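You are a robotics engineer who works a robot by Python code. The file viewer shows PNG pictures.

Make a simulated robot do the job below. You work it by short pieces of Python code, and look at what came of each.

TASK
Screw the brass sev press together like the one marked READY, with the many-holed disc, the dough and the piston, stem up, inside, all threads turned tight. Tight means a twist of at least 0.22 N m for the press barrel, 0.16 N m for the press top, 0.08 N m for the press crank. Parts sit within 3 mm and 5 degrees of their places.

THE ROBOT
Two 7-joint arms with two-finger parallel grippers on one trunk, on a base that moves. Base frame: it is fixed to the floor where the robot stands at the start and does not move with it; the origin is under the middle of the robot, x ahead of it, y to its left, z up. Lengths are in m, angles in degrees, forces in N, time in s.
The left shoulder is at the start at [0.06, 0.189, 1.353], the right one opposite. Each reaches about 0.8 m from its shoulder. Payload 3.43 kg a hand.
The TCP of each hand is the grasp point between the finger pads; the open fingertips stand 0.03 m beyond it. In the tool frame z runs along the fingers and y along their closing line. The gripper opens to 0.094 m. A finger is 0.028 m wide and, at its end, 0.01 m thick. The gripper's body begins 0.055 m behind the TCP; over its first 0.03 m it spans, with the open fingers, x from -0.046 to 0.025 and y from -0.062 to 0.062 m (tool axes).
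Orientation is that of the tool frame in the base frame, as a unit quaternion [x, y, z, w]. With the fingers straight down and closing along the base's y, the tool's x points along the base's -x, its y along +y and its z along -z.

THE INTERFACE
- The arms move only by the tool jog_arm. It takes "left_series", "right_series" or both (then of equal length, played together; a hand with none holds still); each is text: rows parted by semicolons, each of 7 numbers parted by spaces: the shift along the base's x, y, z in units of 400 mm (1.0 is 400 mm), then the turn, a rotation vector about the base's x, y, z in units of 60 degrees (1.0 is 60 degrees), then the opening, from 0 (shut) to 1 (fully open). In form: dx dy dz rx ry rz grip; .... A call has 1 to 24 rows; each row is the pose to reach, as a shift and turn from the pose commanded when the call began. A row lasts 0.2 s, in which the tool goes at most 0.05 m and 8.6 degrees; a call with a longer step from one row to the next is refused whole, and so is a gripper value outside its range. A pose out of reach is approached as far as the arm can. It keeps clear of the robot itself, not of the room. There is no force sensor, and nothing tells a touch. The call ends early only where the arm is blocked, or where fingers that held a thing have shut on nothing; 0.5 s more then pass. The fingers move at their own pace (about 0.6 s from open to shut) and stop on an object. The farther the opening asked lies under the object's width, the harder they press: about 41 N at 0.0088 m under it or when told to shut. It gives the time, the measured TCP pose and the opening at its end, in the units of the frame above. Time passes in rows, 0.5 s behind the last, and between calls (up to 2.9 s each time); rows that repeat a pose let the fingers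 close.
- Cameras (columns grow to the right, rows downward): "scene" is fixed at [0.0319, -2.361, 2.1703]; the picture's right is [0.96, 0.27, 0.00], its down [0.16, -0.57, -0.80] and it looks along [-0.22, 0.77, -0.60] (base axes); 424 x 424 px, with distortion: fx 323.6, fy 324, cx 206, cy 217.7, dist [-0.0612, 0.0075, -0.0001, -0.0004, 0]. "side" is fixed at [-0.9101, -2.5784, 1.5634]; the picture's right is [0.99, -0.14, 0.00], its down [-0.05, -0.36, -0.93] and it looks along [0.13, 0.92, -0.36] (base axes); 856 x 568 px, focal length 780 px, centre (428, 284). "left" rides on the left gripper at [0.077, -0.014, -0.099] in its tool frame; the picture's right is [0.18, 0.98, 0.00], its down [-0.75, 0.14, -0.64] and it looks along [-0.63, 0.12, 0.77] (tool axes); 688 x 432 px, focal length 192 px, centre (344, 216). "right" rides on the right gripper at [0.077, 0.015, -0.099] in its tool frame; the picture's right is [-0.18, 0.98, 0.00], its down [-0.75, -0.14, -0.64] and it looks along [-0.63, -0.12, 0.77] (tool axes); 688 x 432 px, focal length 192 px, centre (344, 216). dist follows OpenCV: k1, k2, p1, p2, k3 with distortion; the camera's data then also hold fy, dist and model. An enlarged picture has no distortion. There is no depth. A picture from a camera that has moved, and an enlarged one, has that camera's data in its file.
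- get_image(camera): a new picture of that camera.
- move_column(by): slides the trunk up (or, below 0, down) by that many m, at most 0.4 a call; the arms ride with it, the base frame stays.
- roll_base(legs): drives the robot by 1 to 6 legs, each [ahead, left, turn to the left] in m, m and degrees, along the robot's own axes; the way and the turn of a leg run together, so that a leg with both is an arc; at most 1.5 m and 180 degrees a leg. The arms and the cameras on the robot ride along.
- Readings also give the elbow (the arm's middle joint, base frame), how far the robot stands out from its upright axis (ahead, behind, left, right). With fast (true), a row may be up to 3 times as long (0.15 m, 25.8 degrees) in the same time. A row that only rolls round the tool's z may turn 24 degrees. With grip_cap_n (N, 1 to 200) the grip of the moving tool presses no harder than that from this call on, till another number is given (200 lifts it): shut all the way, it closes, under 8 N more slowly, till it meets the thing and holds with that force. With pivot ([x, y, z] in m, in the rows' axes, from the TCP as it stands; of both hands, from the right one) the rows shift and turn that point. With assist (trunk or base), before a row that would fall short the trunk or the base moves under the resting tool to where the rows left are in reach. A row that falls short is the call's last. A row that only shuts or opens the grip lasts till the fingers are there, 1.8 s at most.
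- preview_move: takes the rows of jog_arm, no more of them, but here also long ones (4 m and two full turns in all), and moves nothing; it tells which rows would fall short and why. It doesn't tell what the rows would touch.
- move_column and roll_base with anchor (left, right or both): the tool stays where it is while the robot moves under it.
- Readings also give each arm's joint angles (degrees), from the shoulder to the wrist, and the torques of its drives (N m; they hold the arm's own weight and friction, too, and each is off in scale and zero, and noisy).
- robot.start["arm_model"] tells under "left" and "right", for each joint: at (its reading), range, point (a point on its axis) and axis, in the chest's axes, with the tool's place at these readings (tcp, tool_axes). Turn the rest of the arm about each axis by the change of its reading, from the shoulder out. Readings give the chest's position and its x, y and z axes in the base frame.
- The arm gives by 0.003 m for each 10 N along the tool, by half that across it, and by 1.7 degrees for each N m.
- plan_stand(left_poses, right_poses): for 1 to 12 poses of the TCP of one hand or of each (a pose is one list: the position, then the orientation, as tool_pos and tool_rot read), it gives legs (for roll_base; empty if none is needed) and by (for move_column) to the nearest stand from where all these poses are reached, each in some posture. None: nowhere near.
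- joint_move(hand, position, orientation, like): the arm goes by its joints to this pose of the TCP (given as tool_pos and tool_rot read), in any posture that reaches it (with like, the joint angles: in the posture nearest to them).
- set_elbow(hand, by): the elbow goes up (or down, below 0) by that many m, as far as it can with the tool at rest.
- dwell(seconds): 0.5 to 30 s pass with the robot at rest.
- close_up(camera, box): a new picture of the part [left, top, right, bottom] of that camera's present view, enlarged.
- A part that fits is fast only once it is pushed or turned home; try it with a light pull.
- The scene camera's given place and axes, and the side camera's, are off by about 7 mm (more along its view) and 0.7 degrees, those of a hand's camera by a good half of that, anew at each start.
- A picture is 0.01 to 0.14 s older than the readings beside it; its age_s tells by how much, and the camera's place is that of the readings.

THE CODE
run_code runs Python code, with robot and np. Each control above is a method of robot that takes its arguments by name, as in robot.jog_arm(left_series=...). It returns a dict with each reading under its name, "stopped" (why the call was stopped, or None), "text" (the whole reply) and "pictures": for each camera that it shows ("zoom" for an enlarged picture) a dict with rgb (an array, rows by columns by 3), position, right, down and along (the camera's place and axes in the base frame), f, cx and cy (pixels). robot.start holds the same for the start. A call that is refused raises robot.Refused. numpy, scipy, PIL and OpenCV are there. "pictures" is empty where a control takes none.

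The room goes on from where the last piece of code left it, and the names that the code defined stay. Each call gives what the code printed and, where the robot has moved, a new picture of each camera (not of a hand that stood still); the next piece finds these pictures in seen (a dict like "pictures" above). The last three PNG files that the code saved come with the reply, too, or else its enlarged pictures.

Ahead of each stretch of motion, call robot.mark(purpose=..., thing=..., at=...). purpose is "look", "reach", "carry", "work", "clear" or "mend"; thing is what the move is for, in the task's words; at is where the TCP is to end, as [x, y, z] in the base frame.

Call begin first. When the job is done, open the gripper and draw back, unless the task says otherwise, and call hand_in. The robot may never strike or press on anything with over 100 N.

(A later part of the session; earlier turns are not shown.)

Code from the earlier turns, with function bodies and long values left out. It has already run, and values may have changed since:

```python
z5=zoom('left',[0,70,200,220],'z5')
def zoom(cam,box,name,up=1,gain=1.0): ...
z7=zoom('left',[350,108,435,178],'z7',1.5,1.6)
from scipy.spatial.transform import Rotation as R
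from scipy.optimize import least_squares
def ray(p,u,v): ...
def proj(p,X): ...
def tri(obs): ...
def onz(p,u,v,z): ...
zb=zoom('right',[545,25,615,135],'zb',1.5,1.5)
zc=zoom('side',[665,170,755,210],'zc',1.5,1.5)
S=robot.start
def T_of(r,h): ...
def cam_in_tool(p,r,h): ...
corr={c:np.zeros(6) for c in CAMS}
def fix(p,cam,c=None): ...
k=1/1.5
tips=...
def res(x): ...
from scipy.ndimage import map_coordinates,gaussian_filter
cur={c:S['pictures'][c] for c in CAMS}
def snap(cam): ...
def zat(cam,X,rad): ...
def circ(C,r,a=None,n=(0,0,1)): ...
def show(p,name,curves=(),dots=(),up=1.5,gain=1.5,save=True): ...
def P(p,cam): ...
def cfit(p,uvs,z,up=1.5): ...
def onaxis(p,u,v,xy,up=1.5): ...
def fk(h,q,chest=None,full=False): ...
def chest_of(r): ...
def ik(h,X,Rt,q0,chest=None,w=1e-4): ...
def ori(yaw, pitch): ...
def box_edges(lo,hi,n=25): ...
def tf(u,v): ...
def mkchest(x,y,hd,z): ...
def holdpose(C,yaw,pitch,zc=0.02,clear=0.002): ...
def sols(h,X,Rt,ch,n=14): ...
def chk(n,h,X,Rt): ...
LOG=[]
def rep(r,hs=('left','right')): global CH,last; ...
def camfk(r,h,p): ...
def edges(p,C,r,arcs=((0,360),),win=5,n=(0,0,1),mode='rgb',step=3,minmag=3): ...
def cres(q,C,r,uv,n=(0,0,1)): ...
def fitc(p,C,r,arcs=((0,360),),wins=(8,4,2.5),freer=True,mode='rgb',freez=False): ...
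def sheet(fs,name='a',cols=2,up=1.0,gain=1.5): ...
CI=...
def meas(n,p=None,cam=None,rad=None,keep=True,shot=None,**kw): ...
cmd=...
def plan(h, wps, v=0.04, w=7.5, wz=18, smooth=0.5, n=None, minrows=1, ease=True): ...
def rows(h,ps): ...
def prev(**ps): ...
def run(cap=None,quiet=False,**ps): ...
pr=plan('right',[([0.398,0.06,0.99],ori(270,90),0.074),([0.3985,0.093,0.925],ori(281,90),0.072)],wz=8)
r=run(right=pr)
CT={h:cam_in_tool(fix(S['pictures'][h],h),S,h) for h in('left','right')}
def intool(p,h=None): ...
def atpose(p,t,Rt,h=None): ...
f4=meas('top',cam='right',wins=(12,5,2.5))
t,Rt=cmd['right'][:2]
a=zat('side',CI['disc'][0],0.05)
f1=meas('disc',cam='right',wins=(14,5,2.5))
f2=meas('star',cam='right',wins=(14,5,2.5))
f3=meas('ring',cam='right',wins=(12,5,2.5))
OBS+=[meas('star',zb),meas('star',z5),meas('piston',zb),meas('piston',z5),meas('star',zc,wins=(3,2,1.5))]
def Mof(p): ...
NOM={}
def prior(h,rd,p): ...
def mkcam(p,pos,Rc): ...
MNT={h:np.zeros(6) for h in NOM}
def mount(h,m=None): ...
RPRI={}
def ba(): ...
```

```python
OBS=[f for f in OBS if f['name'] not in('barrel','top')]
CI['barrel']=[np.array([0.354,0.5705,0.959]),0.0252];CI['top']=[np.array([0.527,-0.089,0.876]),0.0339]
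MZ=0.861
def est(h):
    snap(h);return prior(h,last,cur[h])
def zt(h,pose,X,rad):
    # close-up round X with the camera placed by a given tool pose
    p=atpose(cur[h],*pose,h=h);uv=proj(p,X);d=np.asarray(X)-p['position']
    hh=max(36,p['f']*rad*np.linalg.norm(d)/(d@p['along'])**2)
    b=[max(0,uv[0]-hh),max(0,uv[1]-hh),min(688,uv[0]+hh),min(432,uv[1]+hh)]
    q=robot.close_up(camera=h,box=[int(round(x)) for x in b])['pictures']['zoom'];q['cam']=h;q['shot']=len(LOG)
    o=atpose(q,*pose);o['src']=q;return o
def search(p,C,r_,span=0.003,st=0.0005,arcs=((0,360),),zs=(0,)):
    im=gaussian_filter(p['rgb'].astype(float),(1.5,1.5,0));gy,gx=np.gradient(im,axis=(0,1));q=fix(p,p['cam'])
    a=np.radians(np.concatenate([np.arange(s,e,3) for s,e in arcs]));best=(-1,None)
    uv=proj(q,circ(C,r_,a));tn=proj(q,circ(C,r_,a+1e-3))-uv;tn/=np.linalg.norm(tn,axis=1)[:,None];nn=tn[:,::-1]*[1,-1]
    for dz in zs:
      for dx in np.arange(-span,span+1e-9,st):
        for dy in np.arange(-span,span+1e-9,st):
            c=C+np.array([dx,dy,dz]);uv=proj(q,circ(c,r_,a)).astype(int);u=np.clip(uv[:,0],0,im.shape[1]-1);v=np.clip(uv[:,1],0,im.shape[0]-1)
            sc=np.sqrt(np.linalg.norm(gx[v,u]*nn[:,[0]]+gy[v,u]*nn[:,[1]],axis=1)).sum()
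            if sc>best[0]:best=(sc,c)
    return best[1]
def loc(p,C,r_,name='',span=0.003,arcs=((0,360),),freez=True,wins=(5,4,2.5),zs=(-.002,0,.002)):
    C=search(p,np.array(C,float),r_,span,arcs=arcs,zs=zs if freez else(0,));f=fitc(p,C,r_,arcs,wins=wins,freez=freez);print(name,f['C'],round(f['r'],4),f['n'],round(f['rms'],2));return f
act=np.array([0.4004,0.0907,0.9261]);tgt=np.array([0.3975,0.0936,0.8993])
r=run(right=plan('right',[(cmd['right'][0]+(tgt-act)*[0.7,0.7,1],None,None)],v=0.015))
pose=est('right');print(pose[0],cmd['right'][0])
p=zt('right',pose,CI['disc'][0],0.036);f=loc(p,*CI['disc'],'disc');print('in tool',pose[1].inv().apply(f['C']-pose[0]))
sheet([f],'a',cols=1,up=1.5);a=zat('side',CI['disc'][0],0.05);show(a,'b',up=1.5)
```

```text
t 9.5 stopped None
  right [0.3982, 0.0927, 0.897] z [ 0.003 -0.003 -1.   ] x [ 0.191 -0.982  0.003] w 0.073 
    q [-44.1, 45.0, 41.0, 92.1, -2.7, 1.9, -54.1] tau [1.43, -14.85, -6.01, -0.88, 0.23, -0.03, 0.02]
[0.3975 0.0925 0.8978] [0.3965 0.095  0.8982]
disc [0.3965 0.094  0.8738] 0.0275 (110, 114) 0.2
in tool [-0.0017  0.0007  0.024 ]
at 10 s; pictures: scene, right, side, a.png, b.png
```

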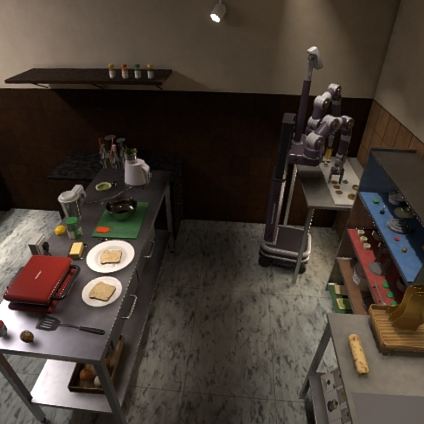

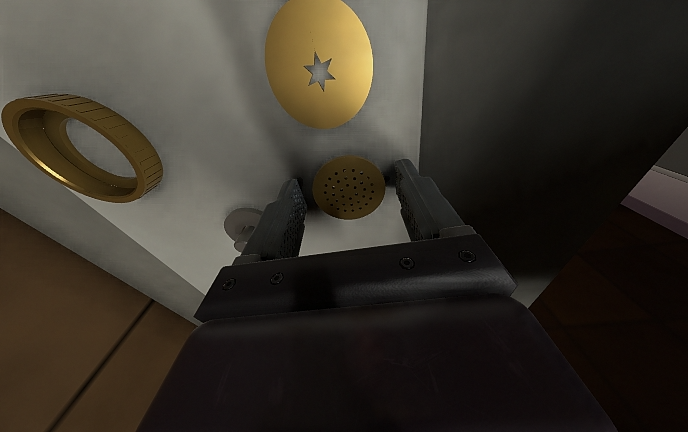

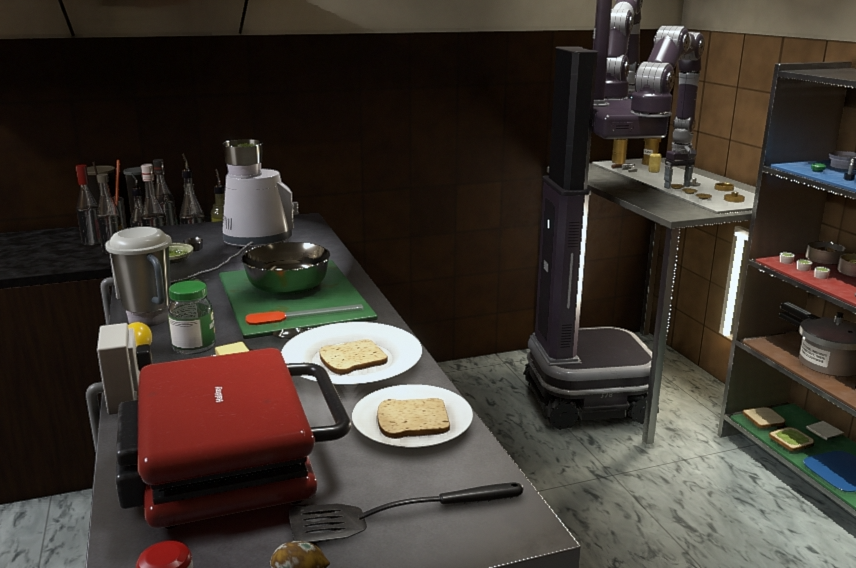

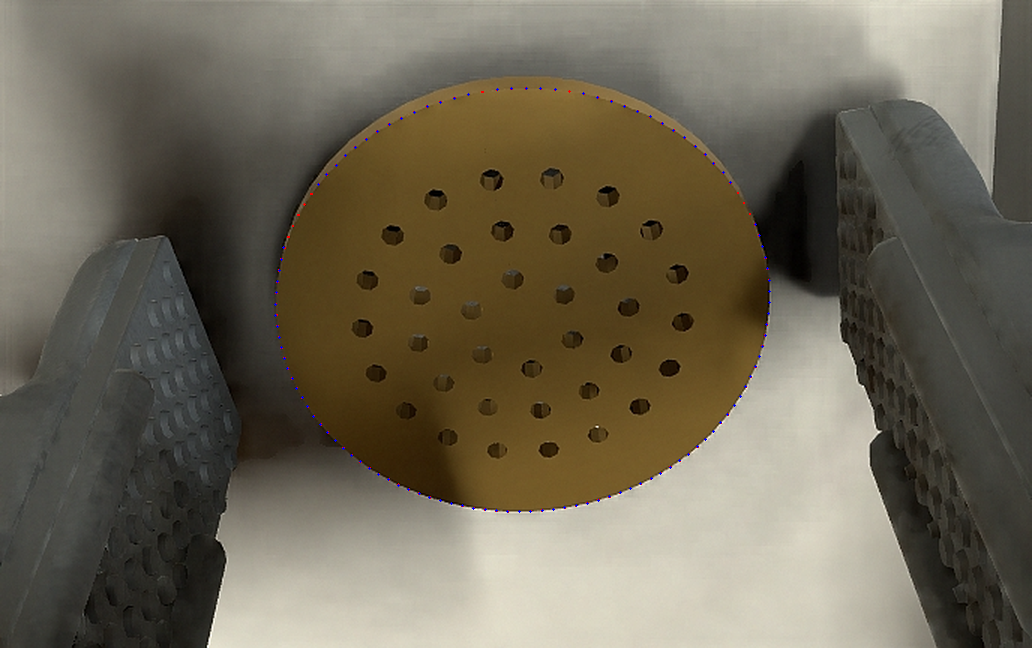

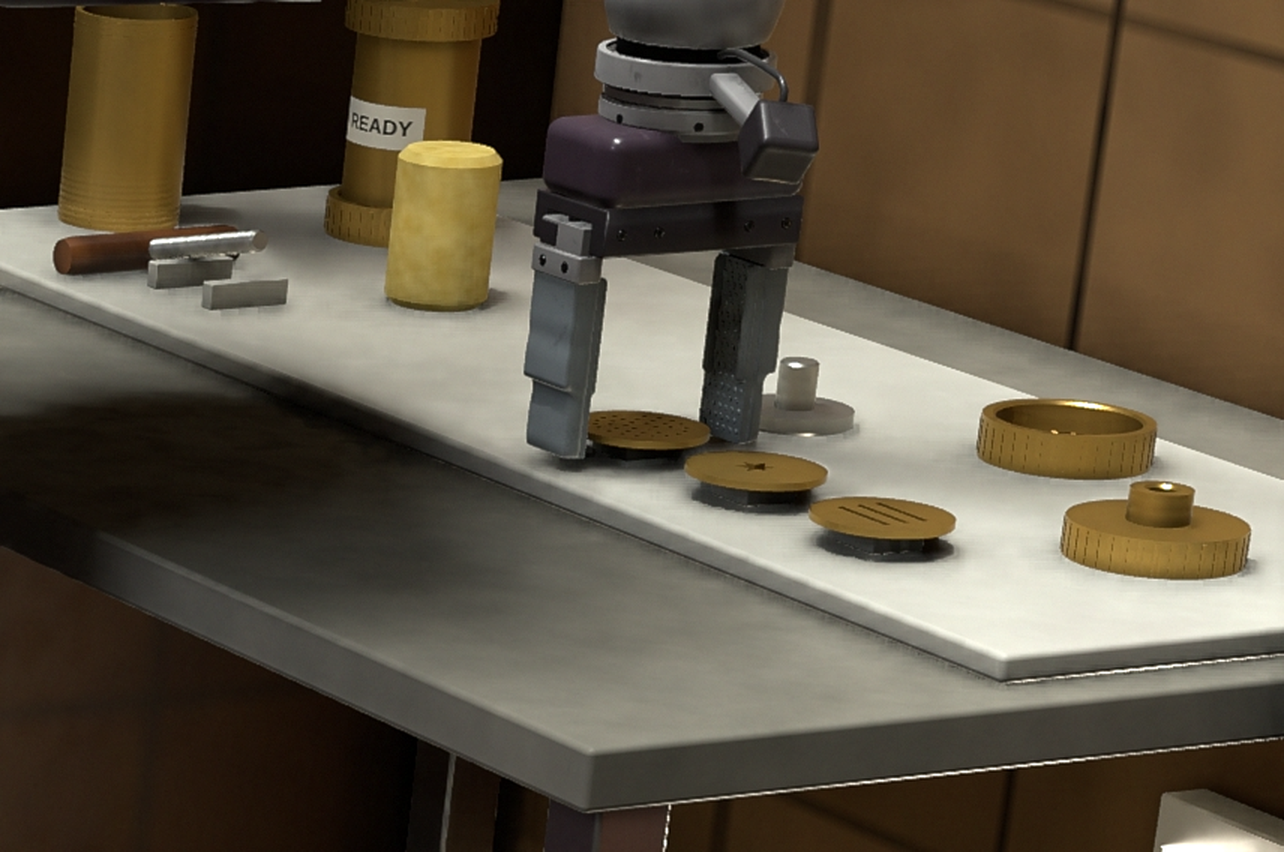

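```python
def grip(h,w,cap=None):
    return run(cap=cap,**{h:[[cmd[h][0],cmd[h][1],w]]})
t,Rt,_=cmd['right'];t2=t+[-0.0006,0.0008,0.0016]
r=run(cap=15,right=[[t2,Rt,0.063],[t2,Rt,0.0]])
assert 0.049<r['right_width']<0.058
robot.mark(purpose='carry',thing='many-holed disc',at=[0.570,0.0655,0.91])
r=run(right=plan('right',[(t2+[0,0,0.025],None,None),([0.44,0.07,0.945],ori(300,90),None),([0.55,0.066,0.94],ori(345,90),None),([0.569,0.0675,0.92],ori(355,90),None)],v=0.03,wz=9))
pose=est('right');print(pose[0],cmd['right'][0])
Cd=pose[0]+pose[1].apply([-0.001,0,0.025])
p=zt('right',pose,Cd-[0,0,0.008],0.045);f=loc(p,Cd,0.0275,'disc');print('in tool',pose[1].inv().apply(f['C']-pose[0]))
g=loc(p,*CI['ring'],'ring',arcs=((-80,70),),freez=False)
sheet([f,g],'a',cols=1,up=1.5);a=zat('side',CI['ring'][0],0.05);show(a,'b',up=1.5)
snap('left');a=zat('left',CI['ring'][0],0.05);show(a,'c',up=1.5)
```

```text
t 11.7 stopped None
  right [0.3973, 0.0942, 0.8994] z [-0.001 -0.002 -1.   ] x [ 0.189 -0.982  0.001] w 0.0543 
    q [-44.2, 44.9, 40.3, 92.7, -0.4, 2.1, -56.3] tau [1.18, -12.82, -5.52, -0.75, 0.21, 0.27, 0.03]
t 14.3 stopped None
  right [0.568, 0.0668, 0.9189] z [ 0.  0. -1.] x [ 0.996 -0.086  0.   ] w 0.0543 
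    q [-26.0, 57.4, 25.0, 72.2, 0.1, 25.2, -149.2] tau [0.49, -18.02, -7.71, -2.91, 0.1, -0.05, 0.09]
[0.5687 0.0667 0.9199] [0.569  0.0675 0.92  ]
disc [0.5687 0.0667 0.8932] 0.0275 (104, 109) 0.23
in tool [-0.0001  0.      0.0268]
ring [0.5697 0.0654 0.8789] 0.0338 (47, 48) 0.26
at 14 s; pictures: scene, right, side, a.png, b.png, c.png
```

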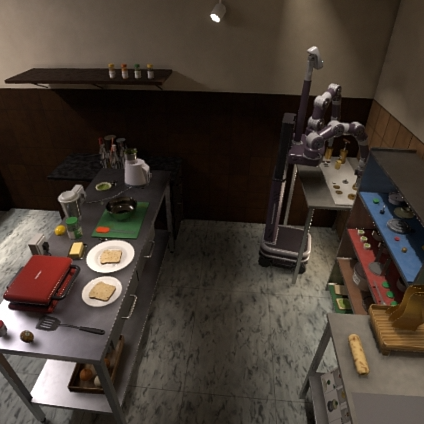

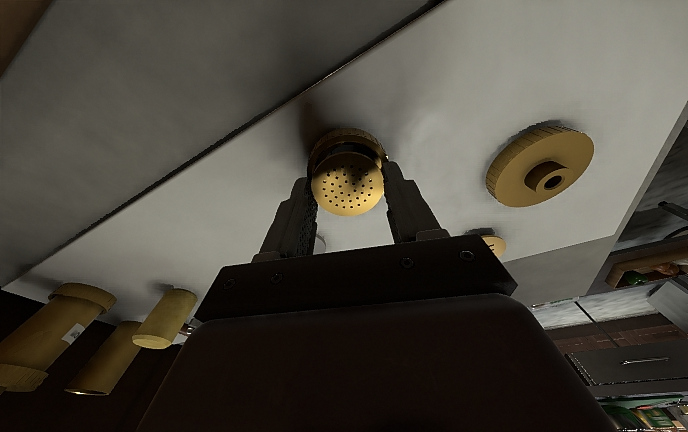

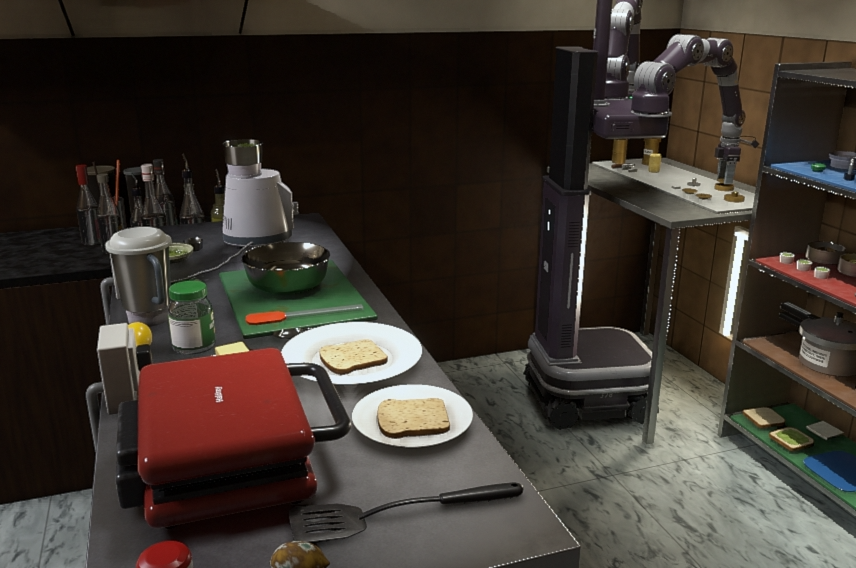

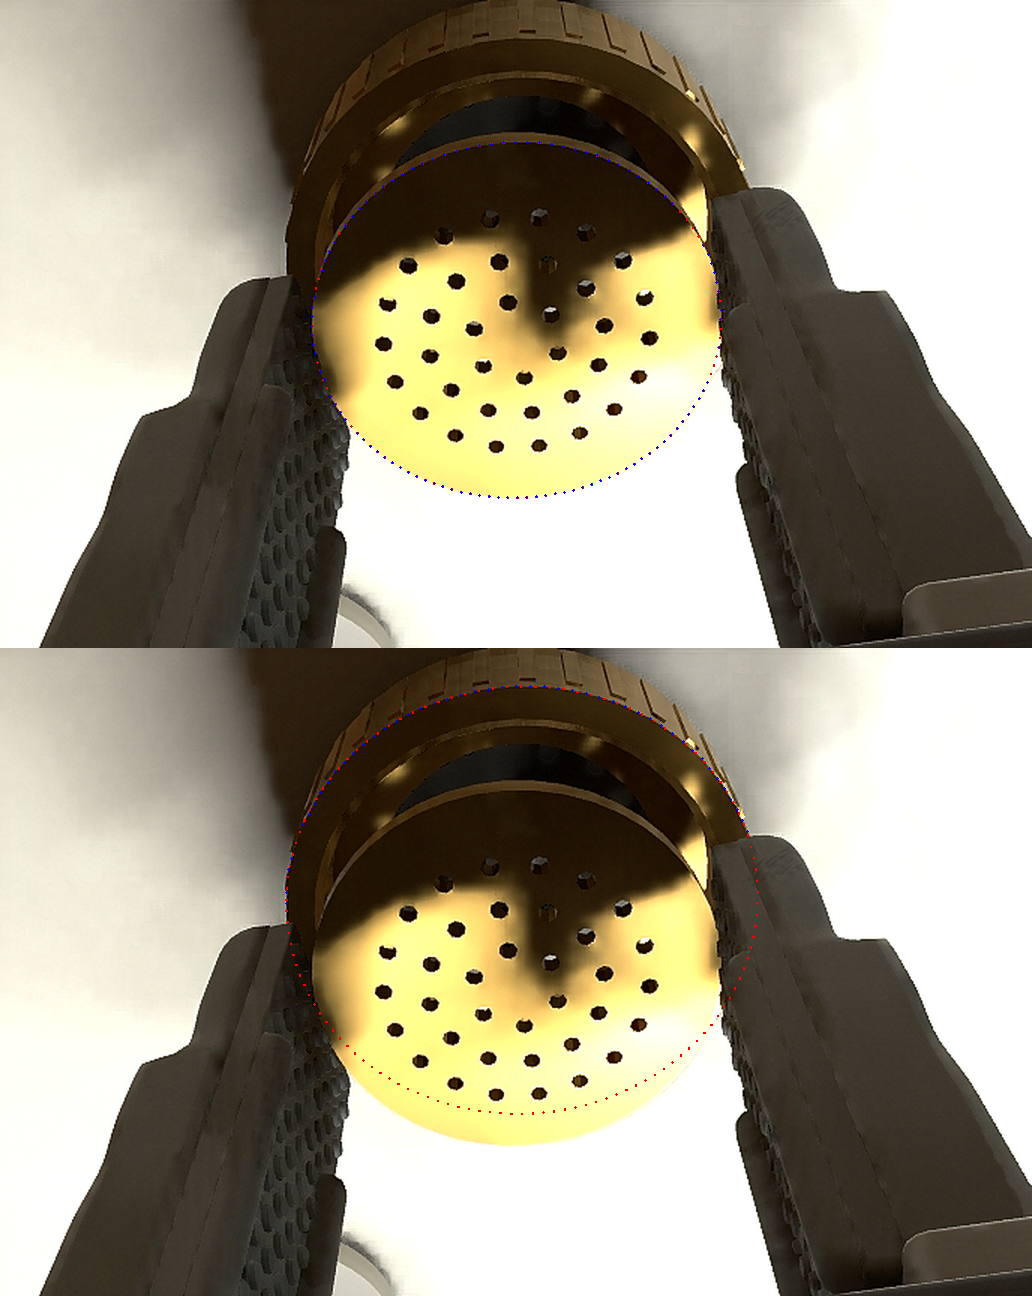

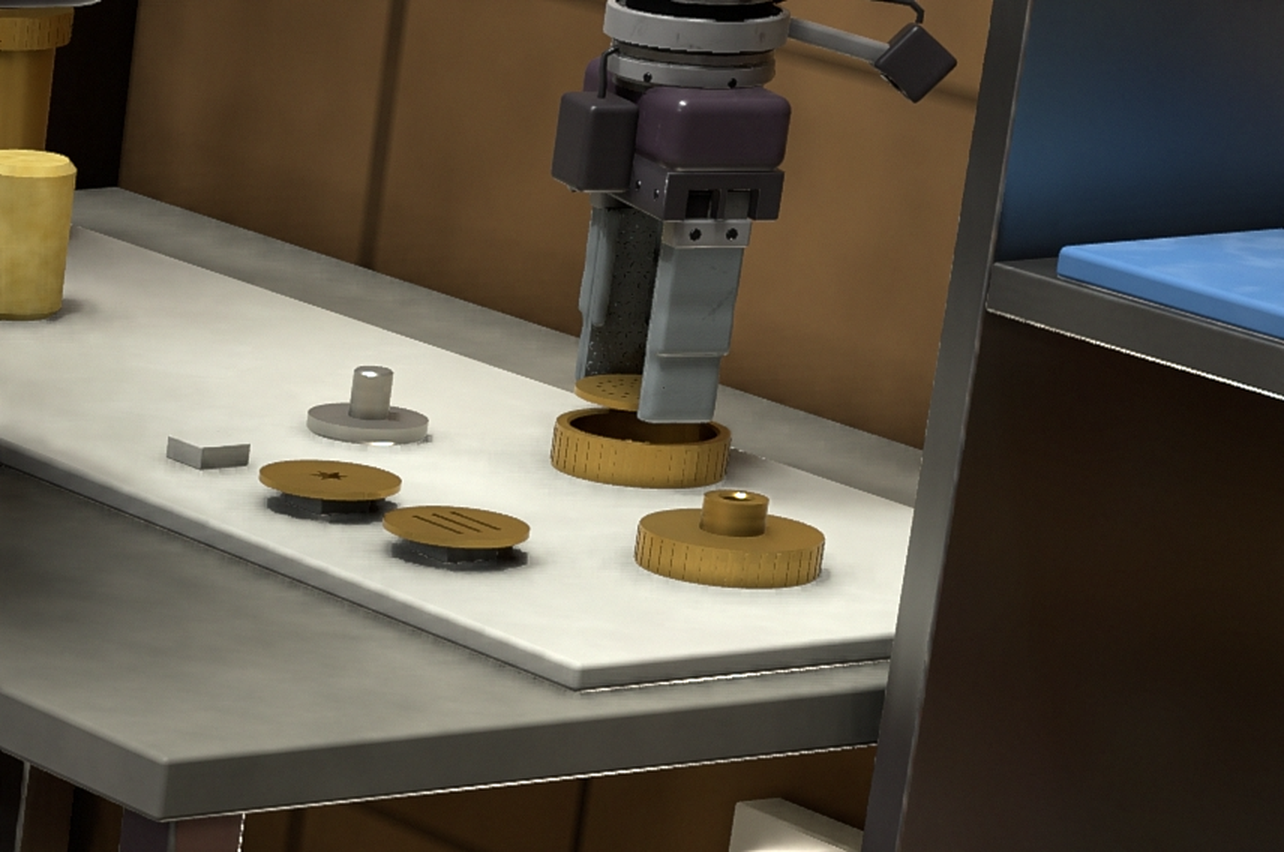

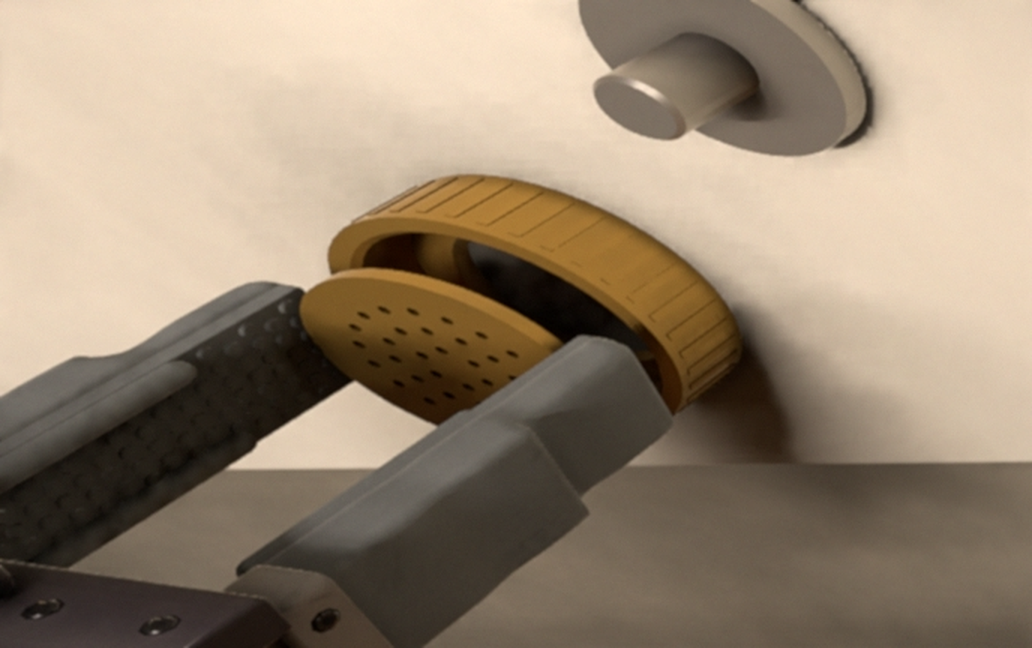

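```python
r=run(right=plan('right',[(cmd['right'][0]+[0.0011,-0.0013,-0.0098],None,None)],v=0.006))
pose=est('right');print(pose[0],cmd['right'][0])
Cd=pose[0]+pose[1].apply([0,0,0.0268])
p=zt('right',pose,Cd-[0,0,0.004],0.04);f=loc(p,Cd,0.0275,'disc');print('in tool',pose[1].inv().apply(f['C']-pose[0]))
g=loc(p,*CI['ring'],'ring',arcs=((-65,55),(135,215)))
sheet([f,g],'a',cols=1,up=1.5);a=zat('side',CI['ring'][0],0.05);show(a,'b',up=1.5)
snap('left');a=zat('left',CI['ring'][0],0.05);show(a,'c',up=1.5)
```

```text
t 14.9 stopped None
  right [0.5702, 0.0648, 0.9094] z [ 0.  0. -1.] x [ 0.996 -0.088  0.   ] w 0.0543 
    q [-25.8, 59.0, 25.0, 71.1, 0.1, 24.7, -149.3] tau [0.41, -18.91, -7.68, -2.84, 0.15, -0.07, 0.07]
[0.5704 0.0647 0.9104] [0.5701 0.0662 0.9102]
disc [0.5704 0.0647 0.8838] 0.0275 (65, 71) 0.31
in tool [-0.      0.      0.0266]
ring [0.5705 0.0648 0.8786] 0.0339 (64, 64) 0.21
at 15 s; pictures: scene, right, side, a.png, b.png, c.png
```

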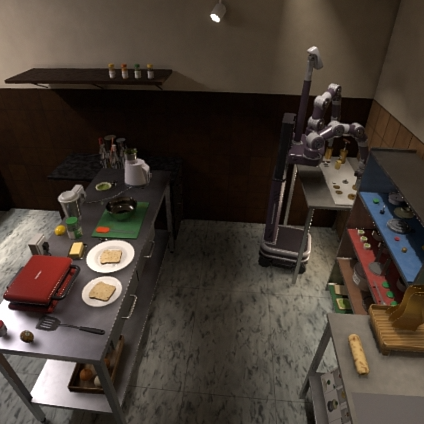

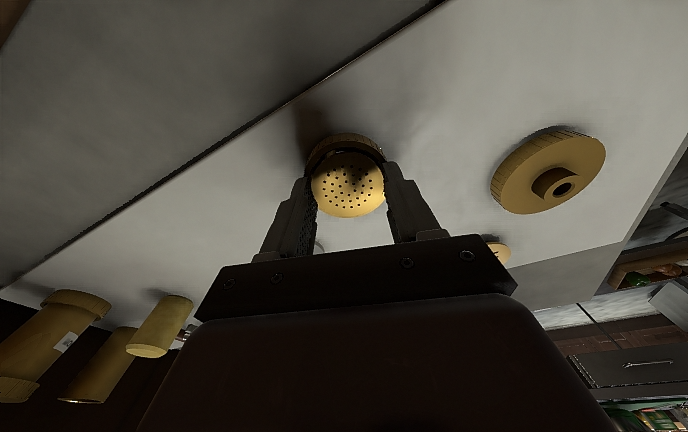

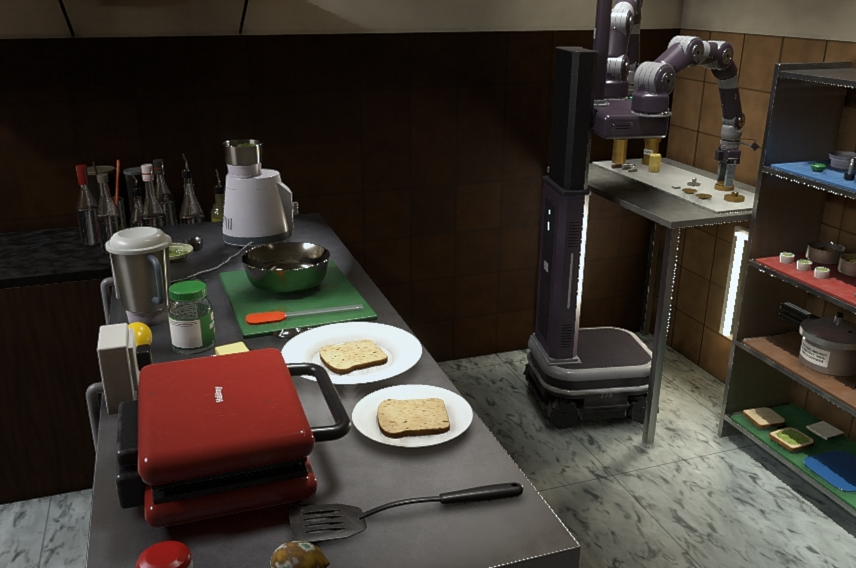

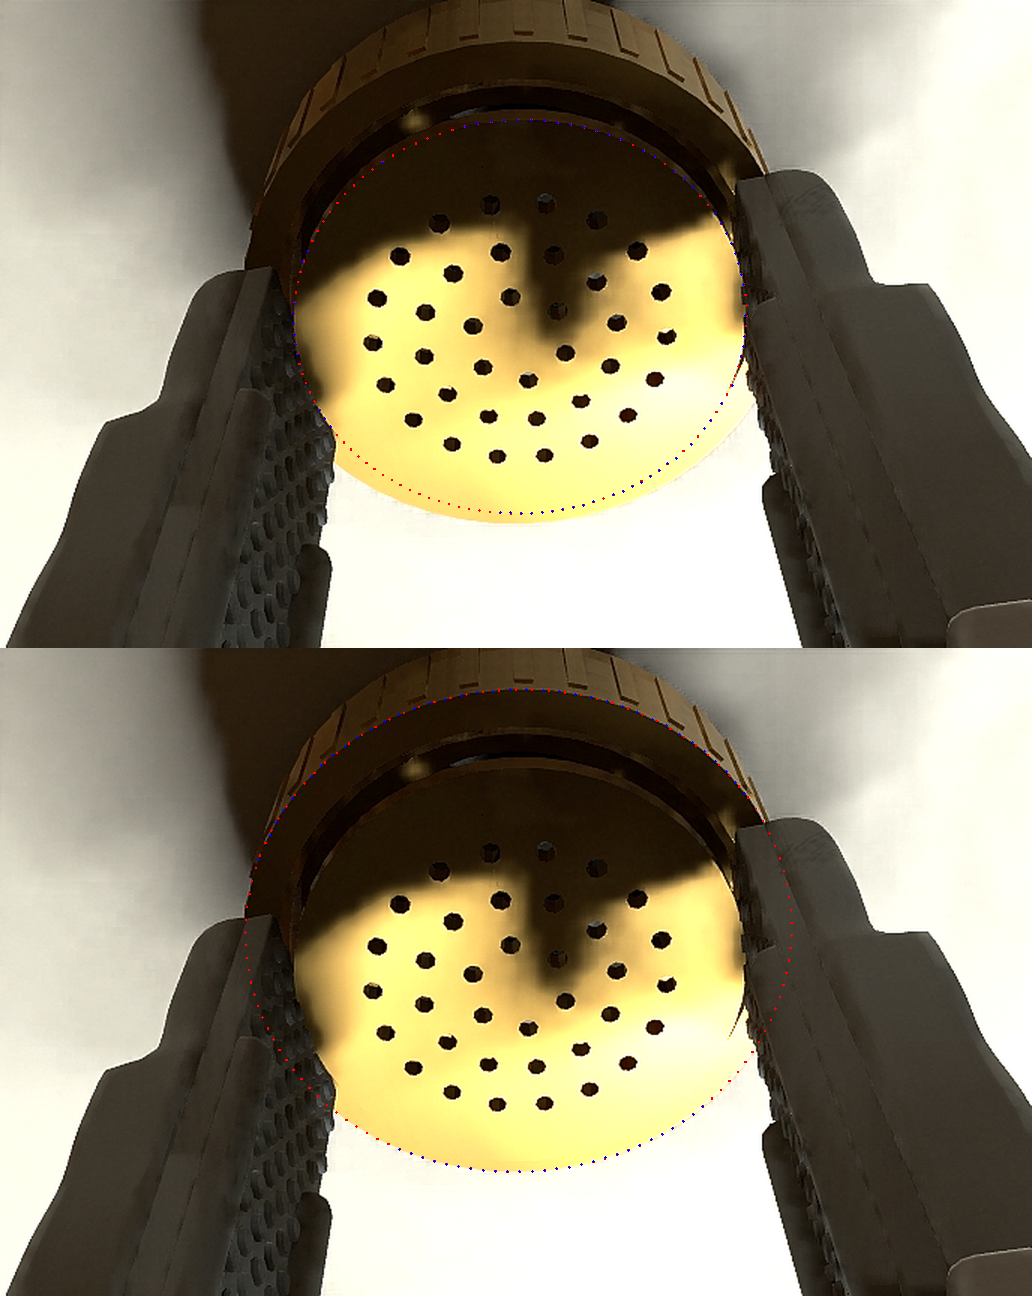

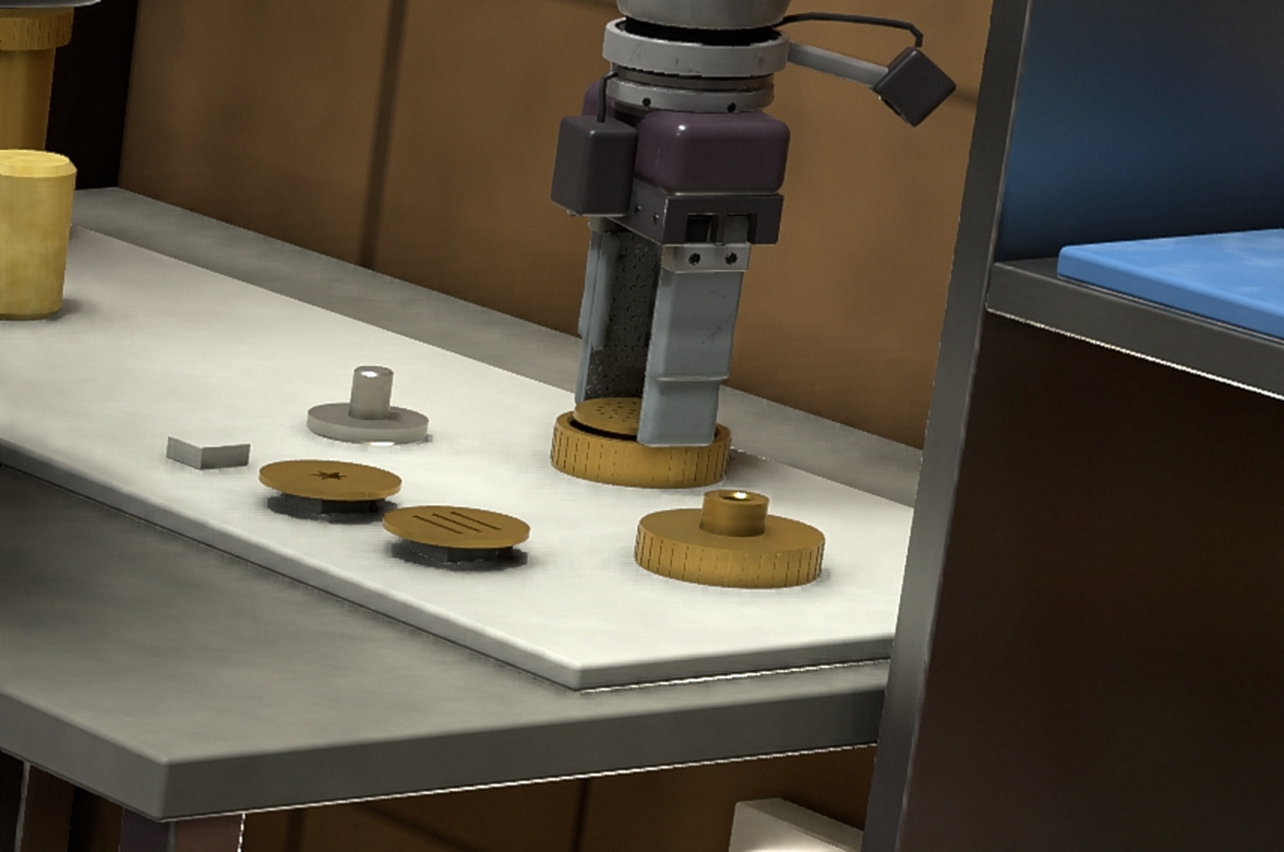

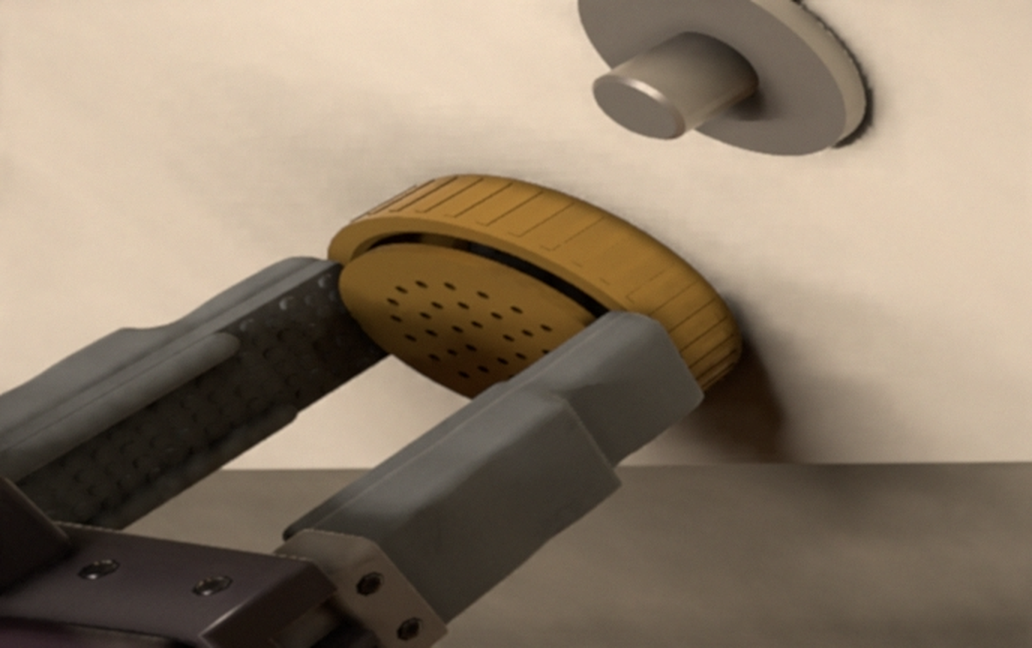

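```python
for n_,f_ in(('ring',g),):
    OBS.append(dict(f_,name=n_,p=f_['p']['src']))
p=zt('right',pose,CI['top'][0],0.042);ft=loc(p,*CI['top'],'top',span=0.004)
t,Rt,_=cmd['right'];t2=t-[0,0,0.001]
r=run(right=[[t2,Rt,0.0],[t2,Rt,0.08]])
pose=est('right')
p=zt('right',pose,CI['ring'][0],0.04);g=loc(p,*CI['ring'],'ring')
show(p,'a',[circ(g['C'],0.0339),circ(g['C']-[0,0,0.011],0.0275)],gain=1.2);snap('left');a=zat('left',CI['ring'][0],0.05);show(a,'c',up=1.5);sheet([ft],'b',1)
```

```text
top [ 0.5277 -0.0889  0.8757] 0.0339 (101, 109) 0.17
t 15.8 stopped None
  right [0.57, 0.0652, 0.909] z [ 0.  0. -1.] x [ 0.996 -0.088  0.   ] w 0.0799 
    q [-25.9, 59.2, 25.0, 70.9, 0.0, 24.8, -149.1] tau [1.63, -17.83, -7.84, -2.97, 0.17, 0.05, 0.02]
ring [0.5699 0.0648 0.8786] 0.0339 (111, 114) 0.2
at 16 s; pictures: scene, right, side, a.png, c.png, b.png
```

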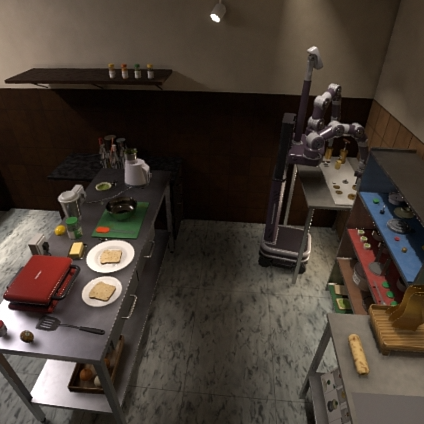

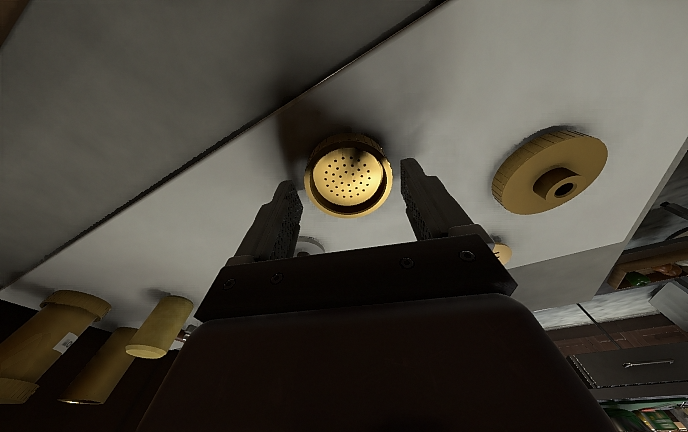

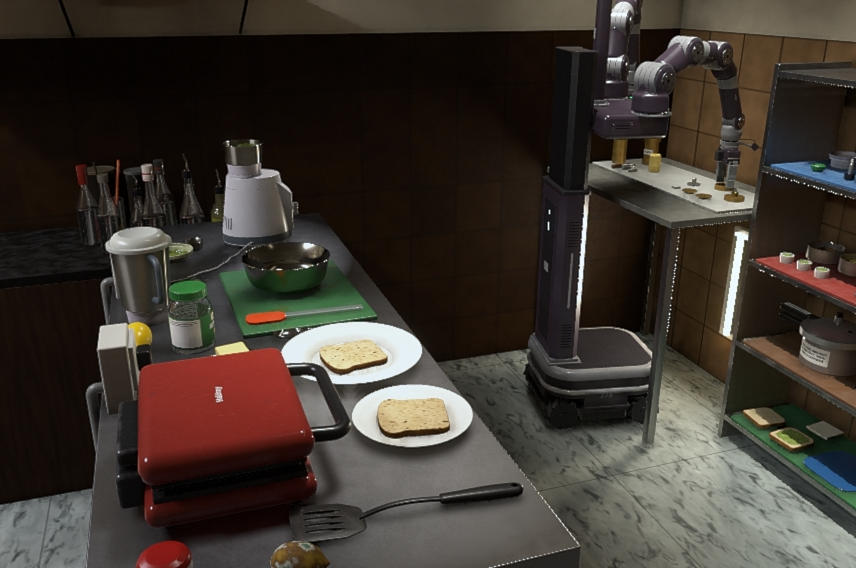

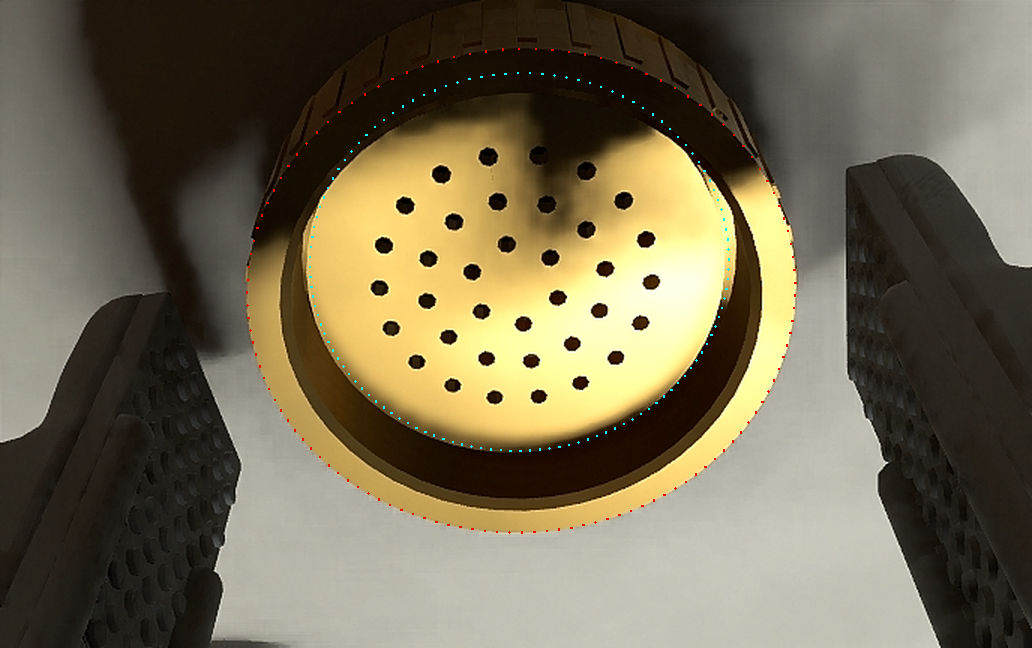

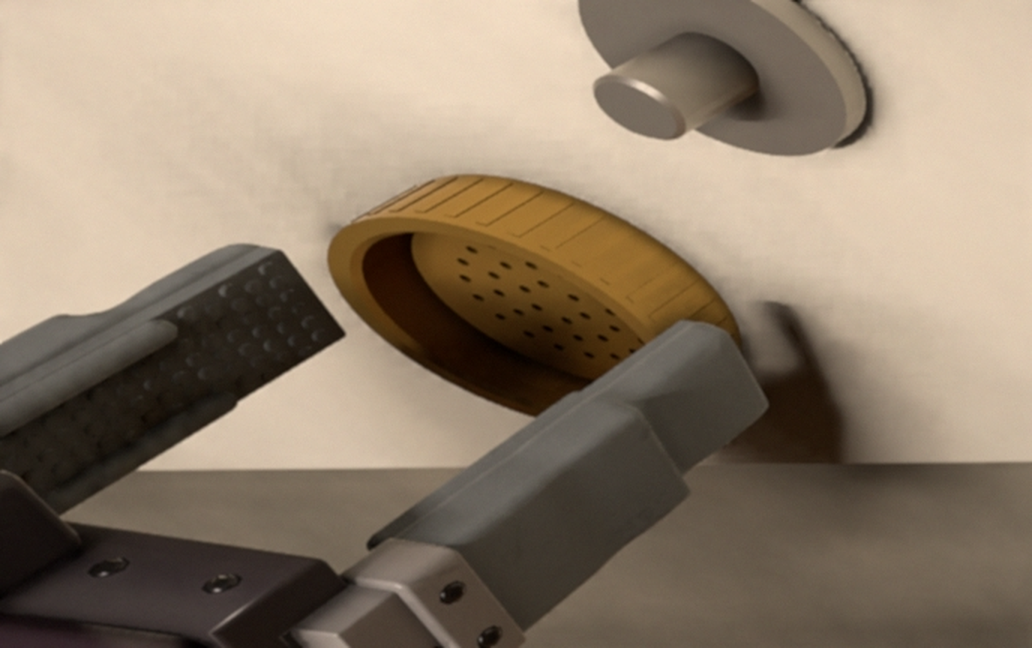

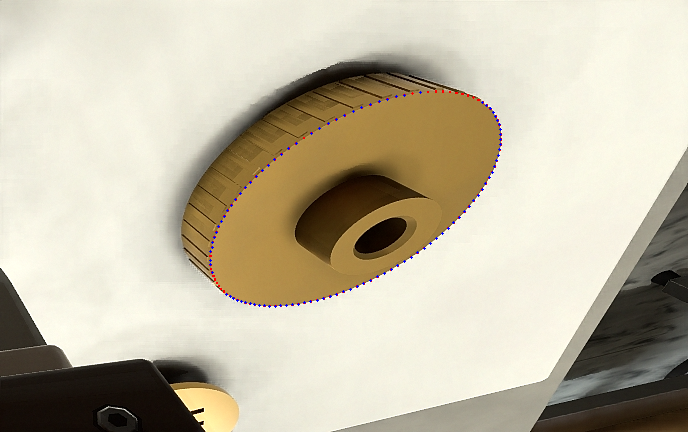

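```python
OBS.append(dict(g,name='ring',p=g['p']['src']));OBS.append(dict(ft,name='top',p=ft['p']['src']));RPRI={'top':0.0339,'disc':0.0275}
p=zt('right',pose,CI['ring'][0]-[0,0,0.01],0.05)
for dz in(0.016,0.017,0.018):
    e=edges(p,g['C']-[0,0,dz],0.0339,((-50,40),),4);print(dz,np.median(cres(p,g['C']-[0,0,dz],0.0339,e)))
p=zt('right',pose,[0.431,0.377,0.93],0.04);fd=loc(p,[0.4305,0.3775,0.930],0.0195,'dough',span=0.004,freez=False)
a=zat('left',CI['barrel'][0],0.04);a['shot']=2;fb=loc(a,*CI['barrel'],'barrel')
fb2=loc(z7,*CI['barrel'],'barrel')
sheet([fd,fb,fb2],'a')
def track(h,ps,q=None):
    q=np.array(last[h+'_joint angles'] if q is None else q,float);out=[]
    for t,Rt,_ in ps:q,e=ik(h,t,Rt,q);out.append(np.r_[q.round(0),round(e,4)])
    return np.array(out)
RING=np.array([0.5701,0.0651]);OFF={'right':np.array([0,0.0015,0]),'left':np.zeros(3)}
def tipat(Rt,h_,xy=None,zc=0.022):return np.r_[RING if xy is None else xy,MZ+h_]-Rt.apply([0,0,zc])
ax=np.array([np.sin(np.radians(26)),-np.cos(np.radians(26)),0])
R1=R.from_rotvec(ax*np.radians(38))*ori(358,90)
R2=ori(62,30)*R.from_euler('z',28,degrees=True)
hp,R3=holdpose(RING,96,22,0.022,0.0025)
pr=plan('right',[(tipat(R1,0.065),R1,0.085),(tipat(R2,0.07),R2,0.088),(hp+OFF['right']+[0,0,0.025],R3,0.088)])
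print(len(pr));print(track('right',pr))
HP=np.vstack([box_edges([-.014,-.056,-.05],[.014,.056,.03],3),box_edges([-.046,-.02,-.1],[-.02,.02,-.058],3),box_edges([-.025,-.06,-.1],[.025,.06,-.055],3)])
print([round((t+Rt.apply(HP))[:,2].min()-MZ,3) for t,Rt,_ in pr])
pl=plan('left',[([0.345,0.545,1.04],ori(250,90),0.08),([0.354,0.5705,1.005],ori(281,90),0.076)],n=len(pr))
prev(right=pr,left=pl)
```

```text
0.016 2.505389677947038
0.017 1.5017433809622758
0.018 0.250019361286406
dough [0.4288 0.3821 0.93  ] 0.0193 (114, 115) 0.15
barrel [0.3553 0.5674 0.9593] 0.0252 (66, 83) 0.37
barrel [0.3551 0.5679 0.9585] 0.0252 (93, 105) 0.35
20
[[ -26.   57.   27.   73.   -0.   19. -149.    0.]
 [ -26.   52.   31.   79.   -1.    7. -149.    0.]
 [ -26.   47.   36.   83.    3.   -4. -153.    0.]
 [ -26.   44.   41.   86.    1.  -15. -152.    0.]
 [ -26.   41.   45.   89.   -0.  -27. -152.    0.]
 [ -25.   41.   48.   90.   -4.  -37. -151.    0.]
 [ -21.   41.   50.   90.  -13.  -43. -150.    0.]
 [ -17.   43.   51.   88.  -23.  -48. -151.    0.]
 [ -13.   45.   51.   87.  -33.  -52. -151.    0.]
 [  -9.   47.   50.   85.  -42.  -55. -152.    0.]
 [  -6.   50.   49.   82.  -52.  -58. -152.    0.]
 [  -3.   54.   48.   79.  -60.  -60. -153.    0.]
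 [  -2.   57.   46.   75.  -67.  -62. -154.    0.]
 [  -0.   60.   44.   71.  -74.  -63. -155.    0.]
 [   1.   63.   42.   68.  -81.  -64. -156.    0.]
 [   1.   67.   40.   64.  -87.  -66. -157.    0.]
 [   1.   70.   37.   60.  -93.  -67. -157.    0.]
 [   2.   74.   34.   55.  -99.  -69. -158.    0.]
 [   1.   77.   32.   52. -103.  -71. -158.    0.]
 [   1.   78.   31.   50. -105.  -72. -158.    0.]]
[np.float64(0.019), np.float64(0.021), np.float64(0.024), np.float64(0.027), np.float64(0.031), np.float64(0.034), np.float64(0.033), np.float64(0.032), np.float64(0.031), np.float64(0.031), np.float64(0.032), np.float64(0.032), np.float64(0.031), np.float64(0.03), np.float64(0.029), np.float64(0.029), np.float64(0.028), np.float64(0.028), np.float64(0.028), np.float64(0.027)]
every row is in reach
at 16 s; pictures: scene, side, a.png
```

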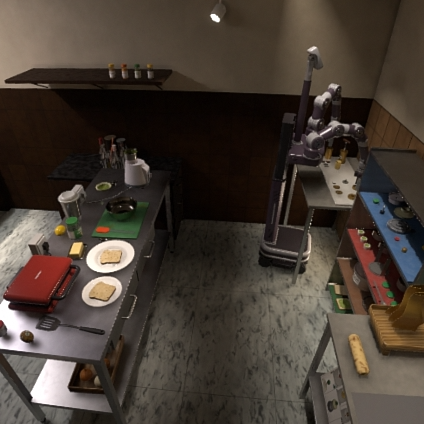

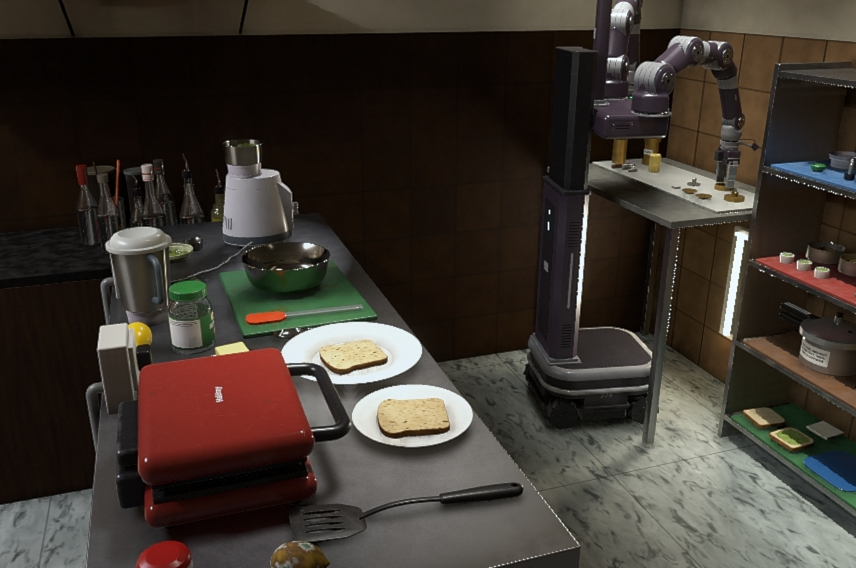

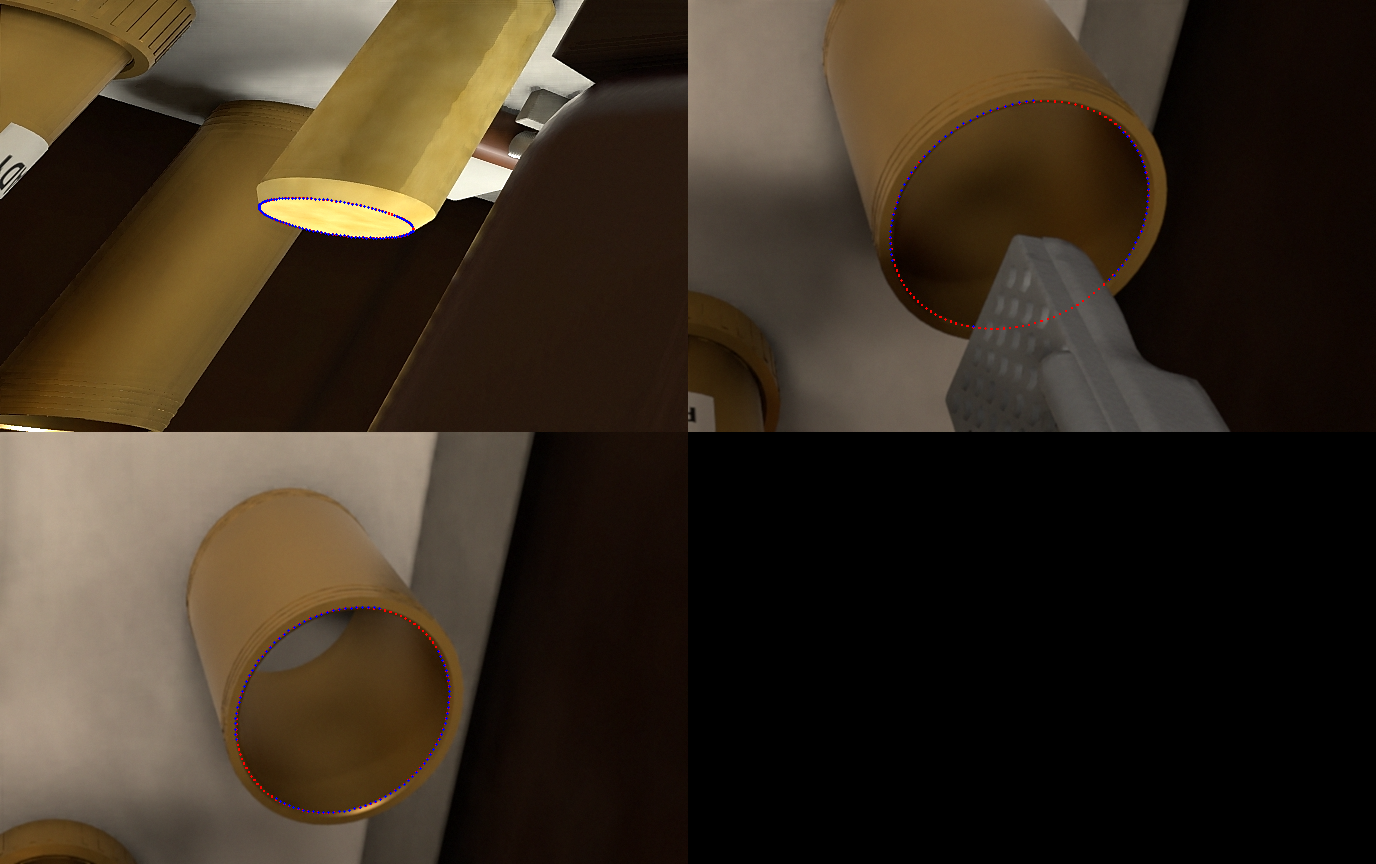

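```python
MZ=0.8605
pl=plan('left',[([0.345,0.545,1.04],ori(250,90),0.08),([0.355,0.568,1.005],ori(281,90),0.076)],n=len(pr))
robot.mark(purpose='reach',thing='press barrel, and the bottom ring to steady it',at=[0.355,0.568,0.966])
r=run(right=pr,left=pl)
pR=est('right');pL=est('left');print(pR[0],cmd['right'][0],pL[0],cmd['left'][0])
p=zt('right',pR,CI['ring'][0],0.04);g=loc(p,*CI['ring'],'ring')
CI['barrel'][0]=np.array([0.355,0.568,0.9587])
p=zt('left',pL,CI['barrel'][0],0.04);f=loc(p,*CI['barrel'],'barrel')
sheet([g,f],'a');a=zat('side',CI['ring'][0]+[0,-0.05,0.05],0.12);show(a,'b',up=1.5)
```

```text
t 21.0 stopped None
  right [0.5726, 0.051, 0.9122] z [-0.096  0.922 -0.374] x [-0.036  0.373  0.927] w 0.0861 
    q [1.5, 71.2, 53.1, 27.3, -107.1, -74.2, -150.6] tau [0.97, -16.63, -6.36, -2.87, 0.71, -0.98, 0.06]
  left [0.3563, 0.5672, 1.0063] z [-0.     0.003 -1.   ] x [ 0.191 -0.982 -0.003] w 0.0778 
    q [59.8, 28.4, 37.8, 92.0, -0.1, 21.6, 41.3] tau [-0.07, -11.68, -8.82, -0.99, -0.13, 0.03, 0.07]
[0.5723 0.05   0.9129] [0.5717 0.0515 0.9127] [0.3558 0.5671 1.0062] [0.355 0.568 1.005]
ring [0.5708 0.0664 0.8794] 0.0339 (105, 107) 0.21
barrel [0.3525 0.5641 0.9586] 0.0252 (1, 1) 0.0
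at 21 s; pictures: scene, right, left, side, a.png, b.png
```

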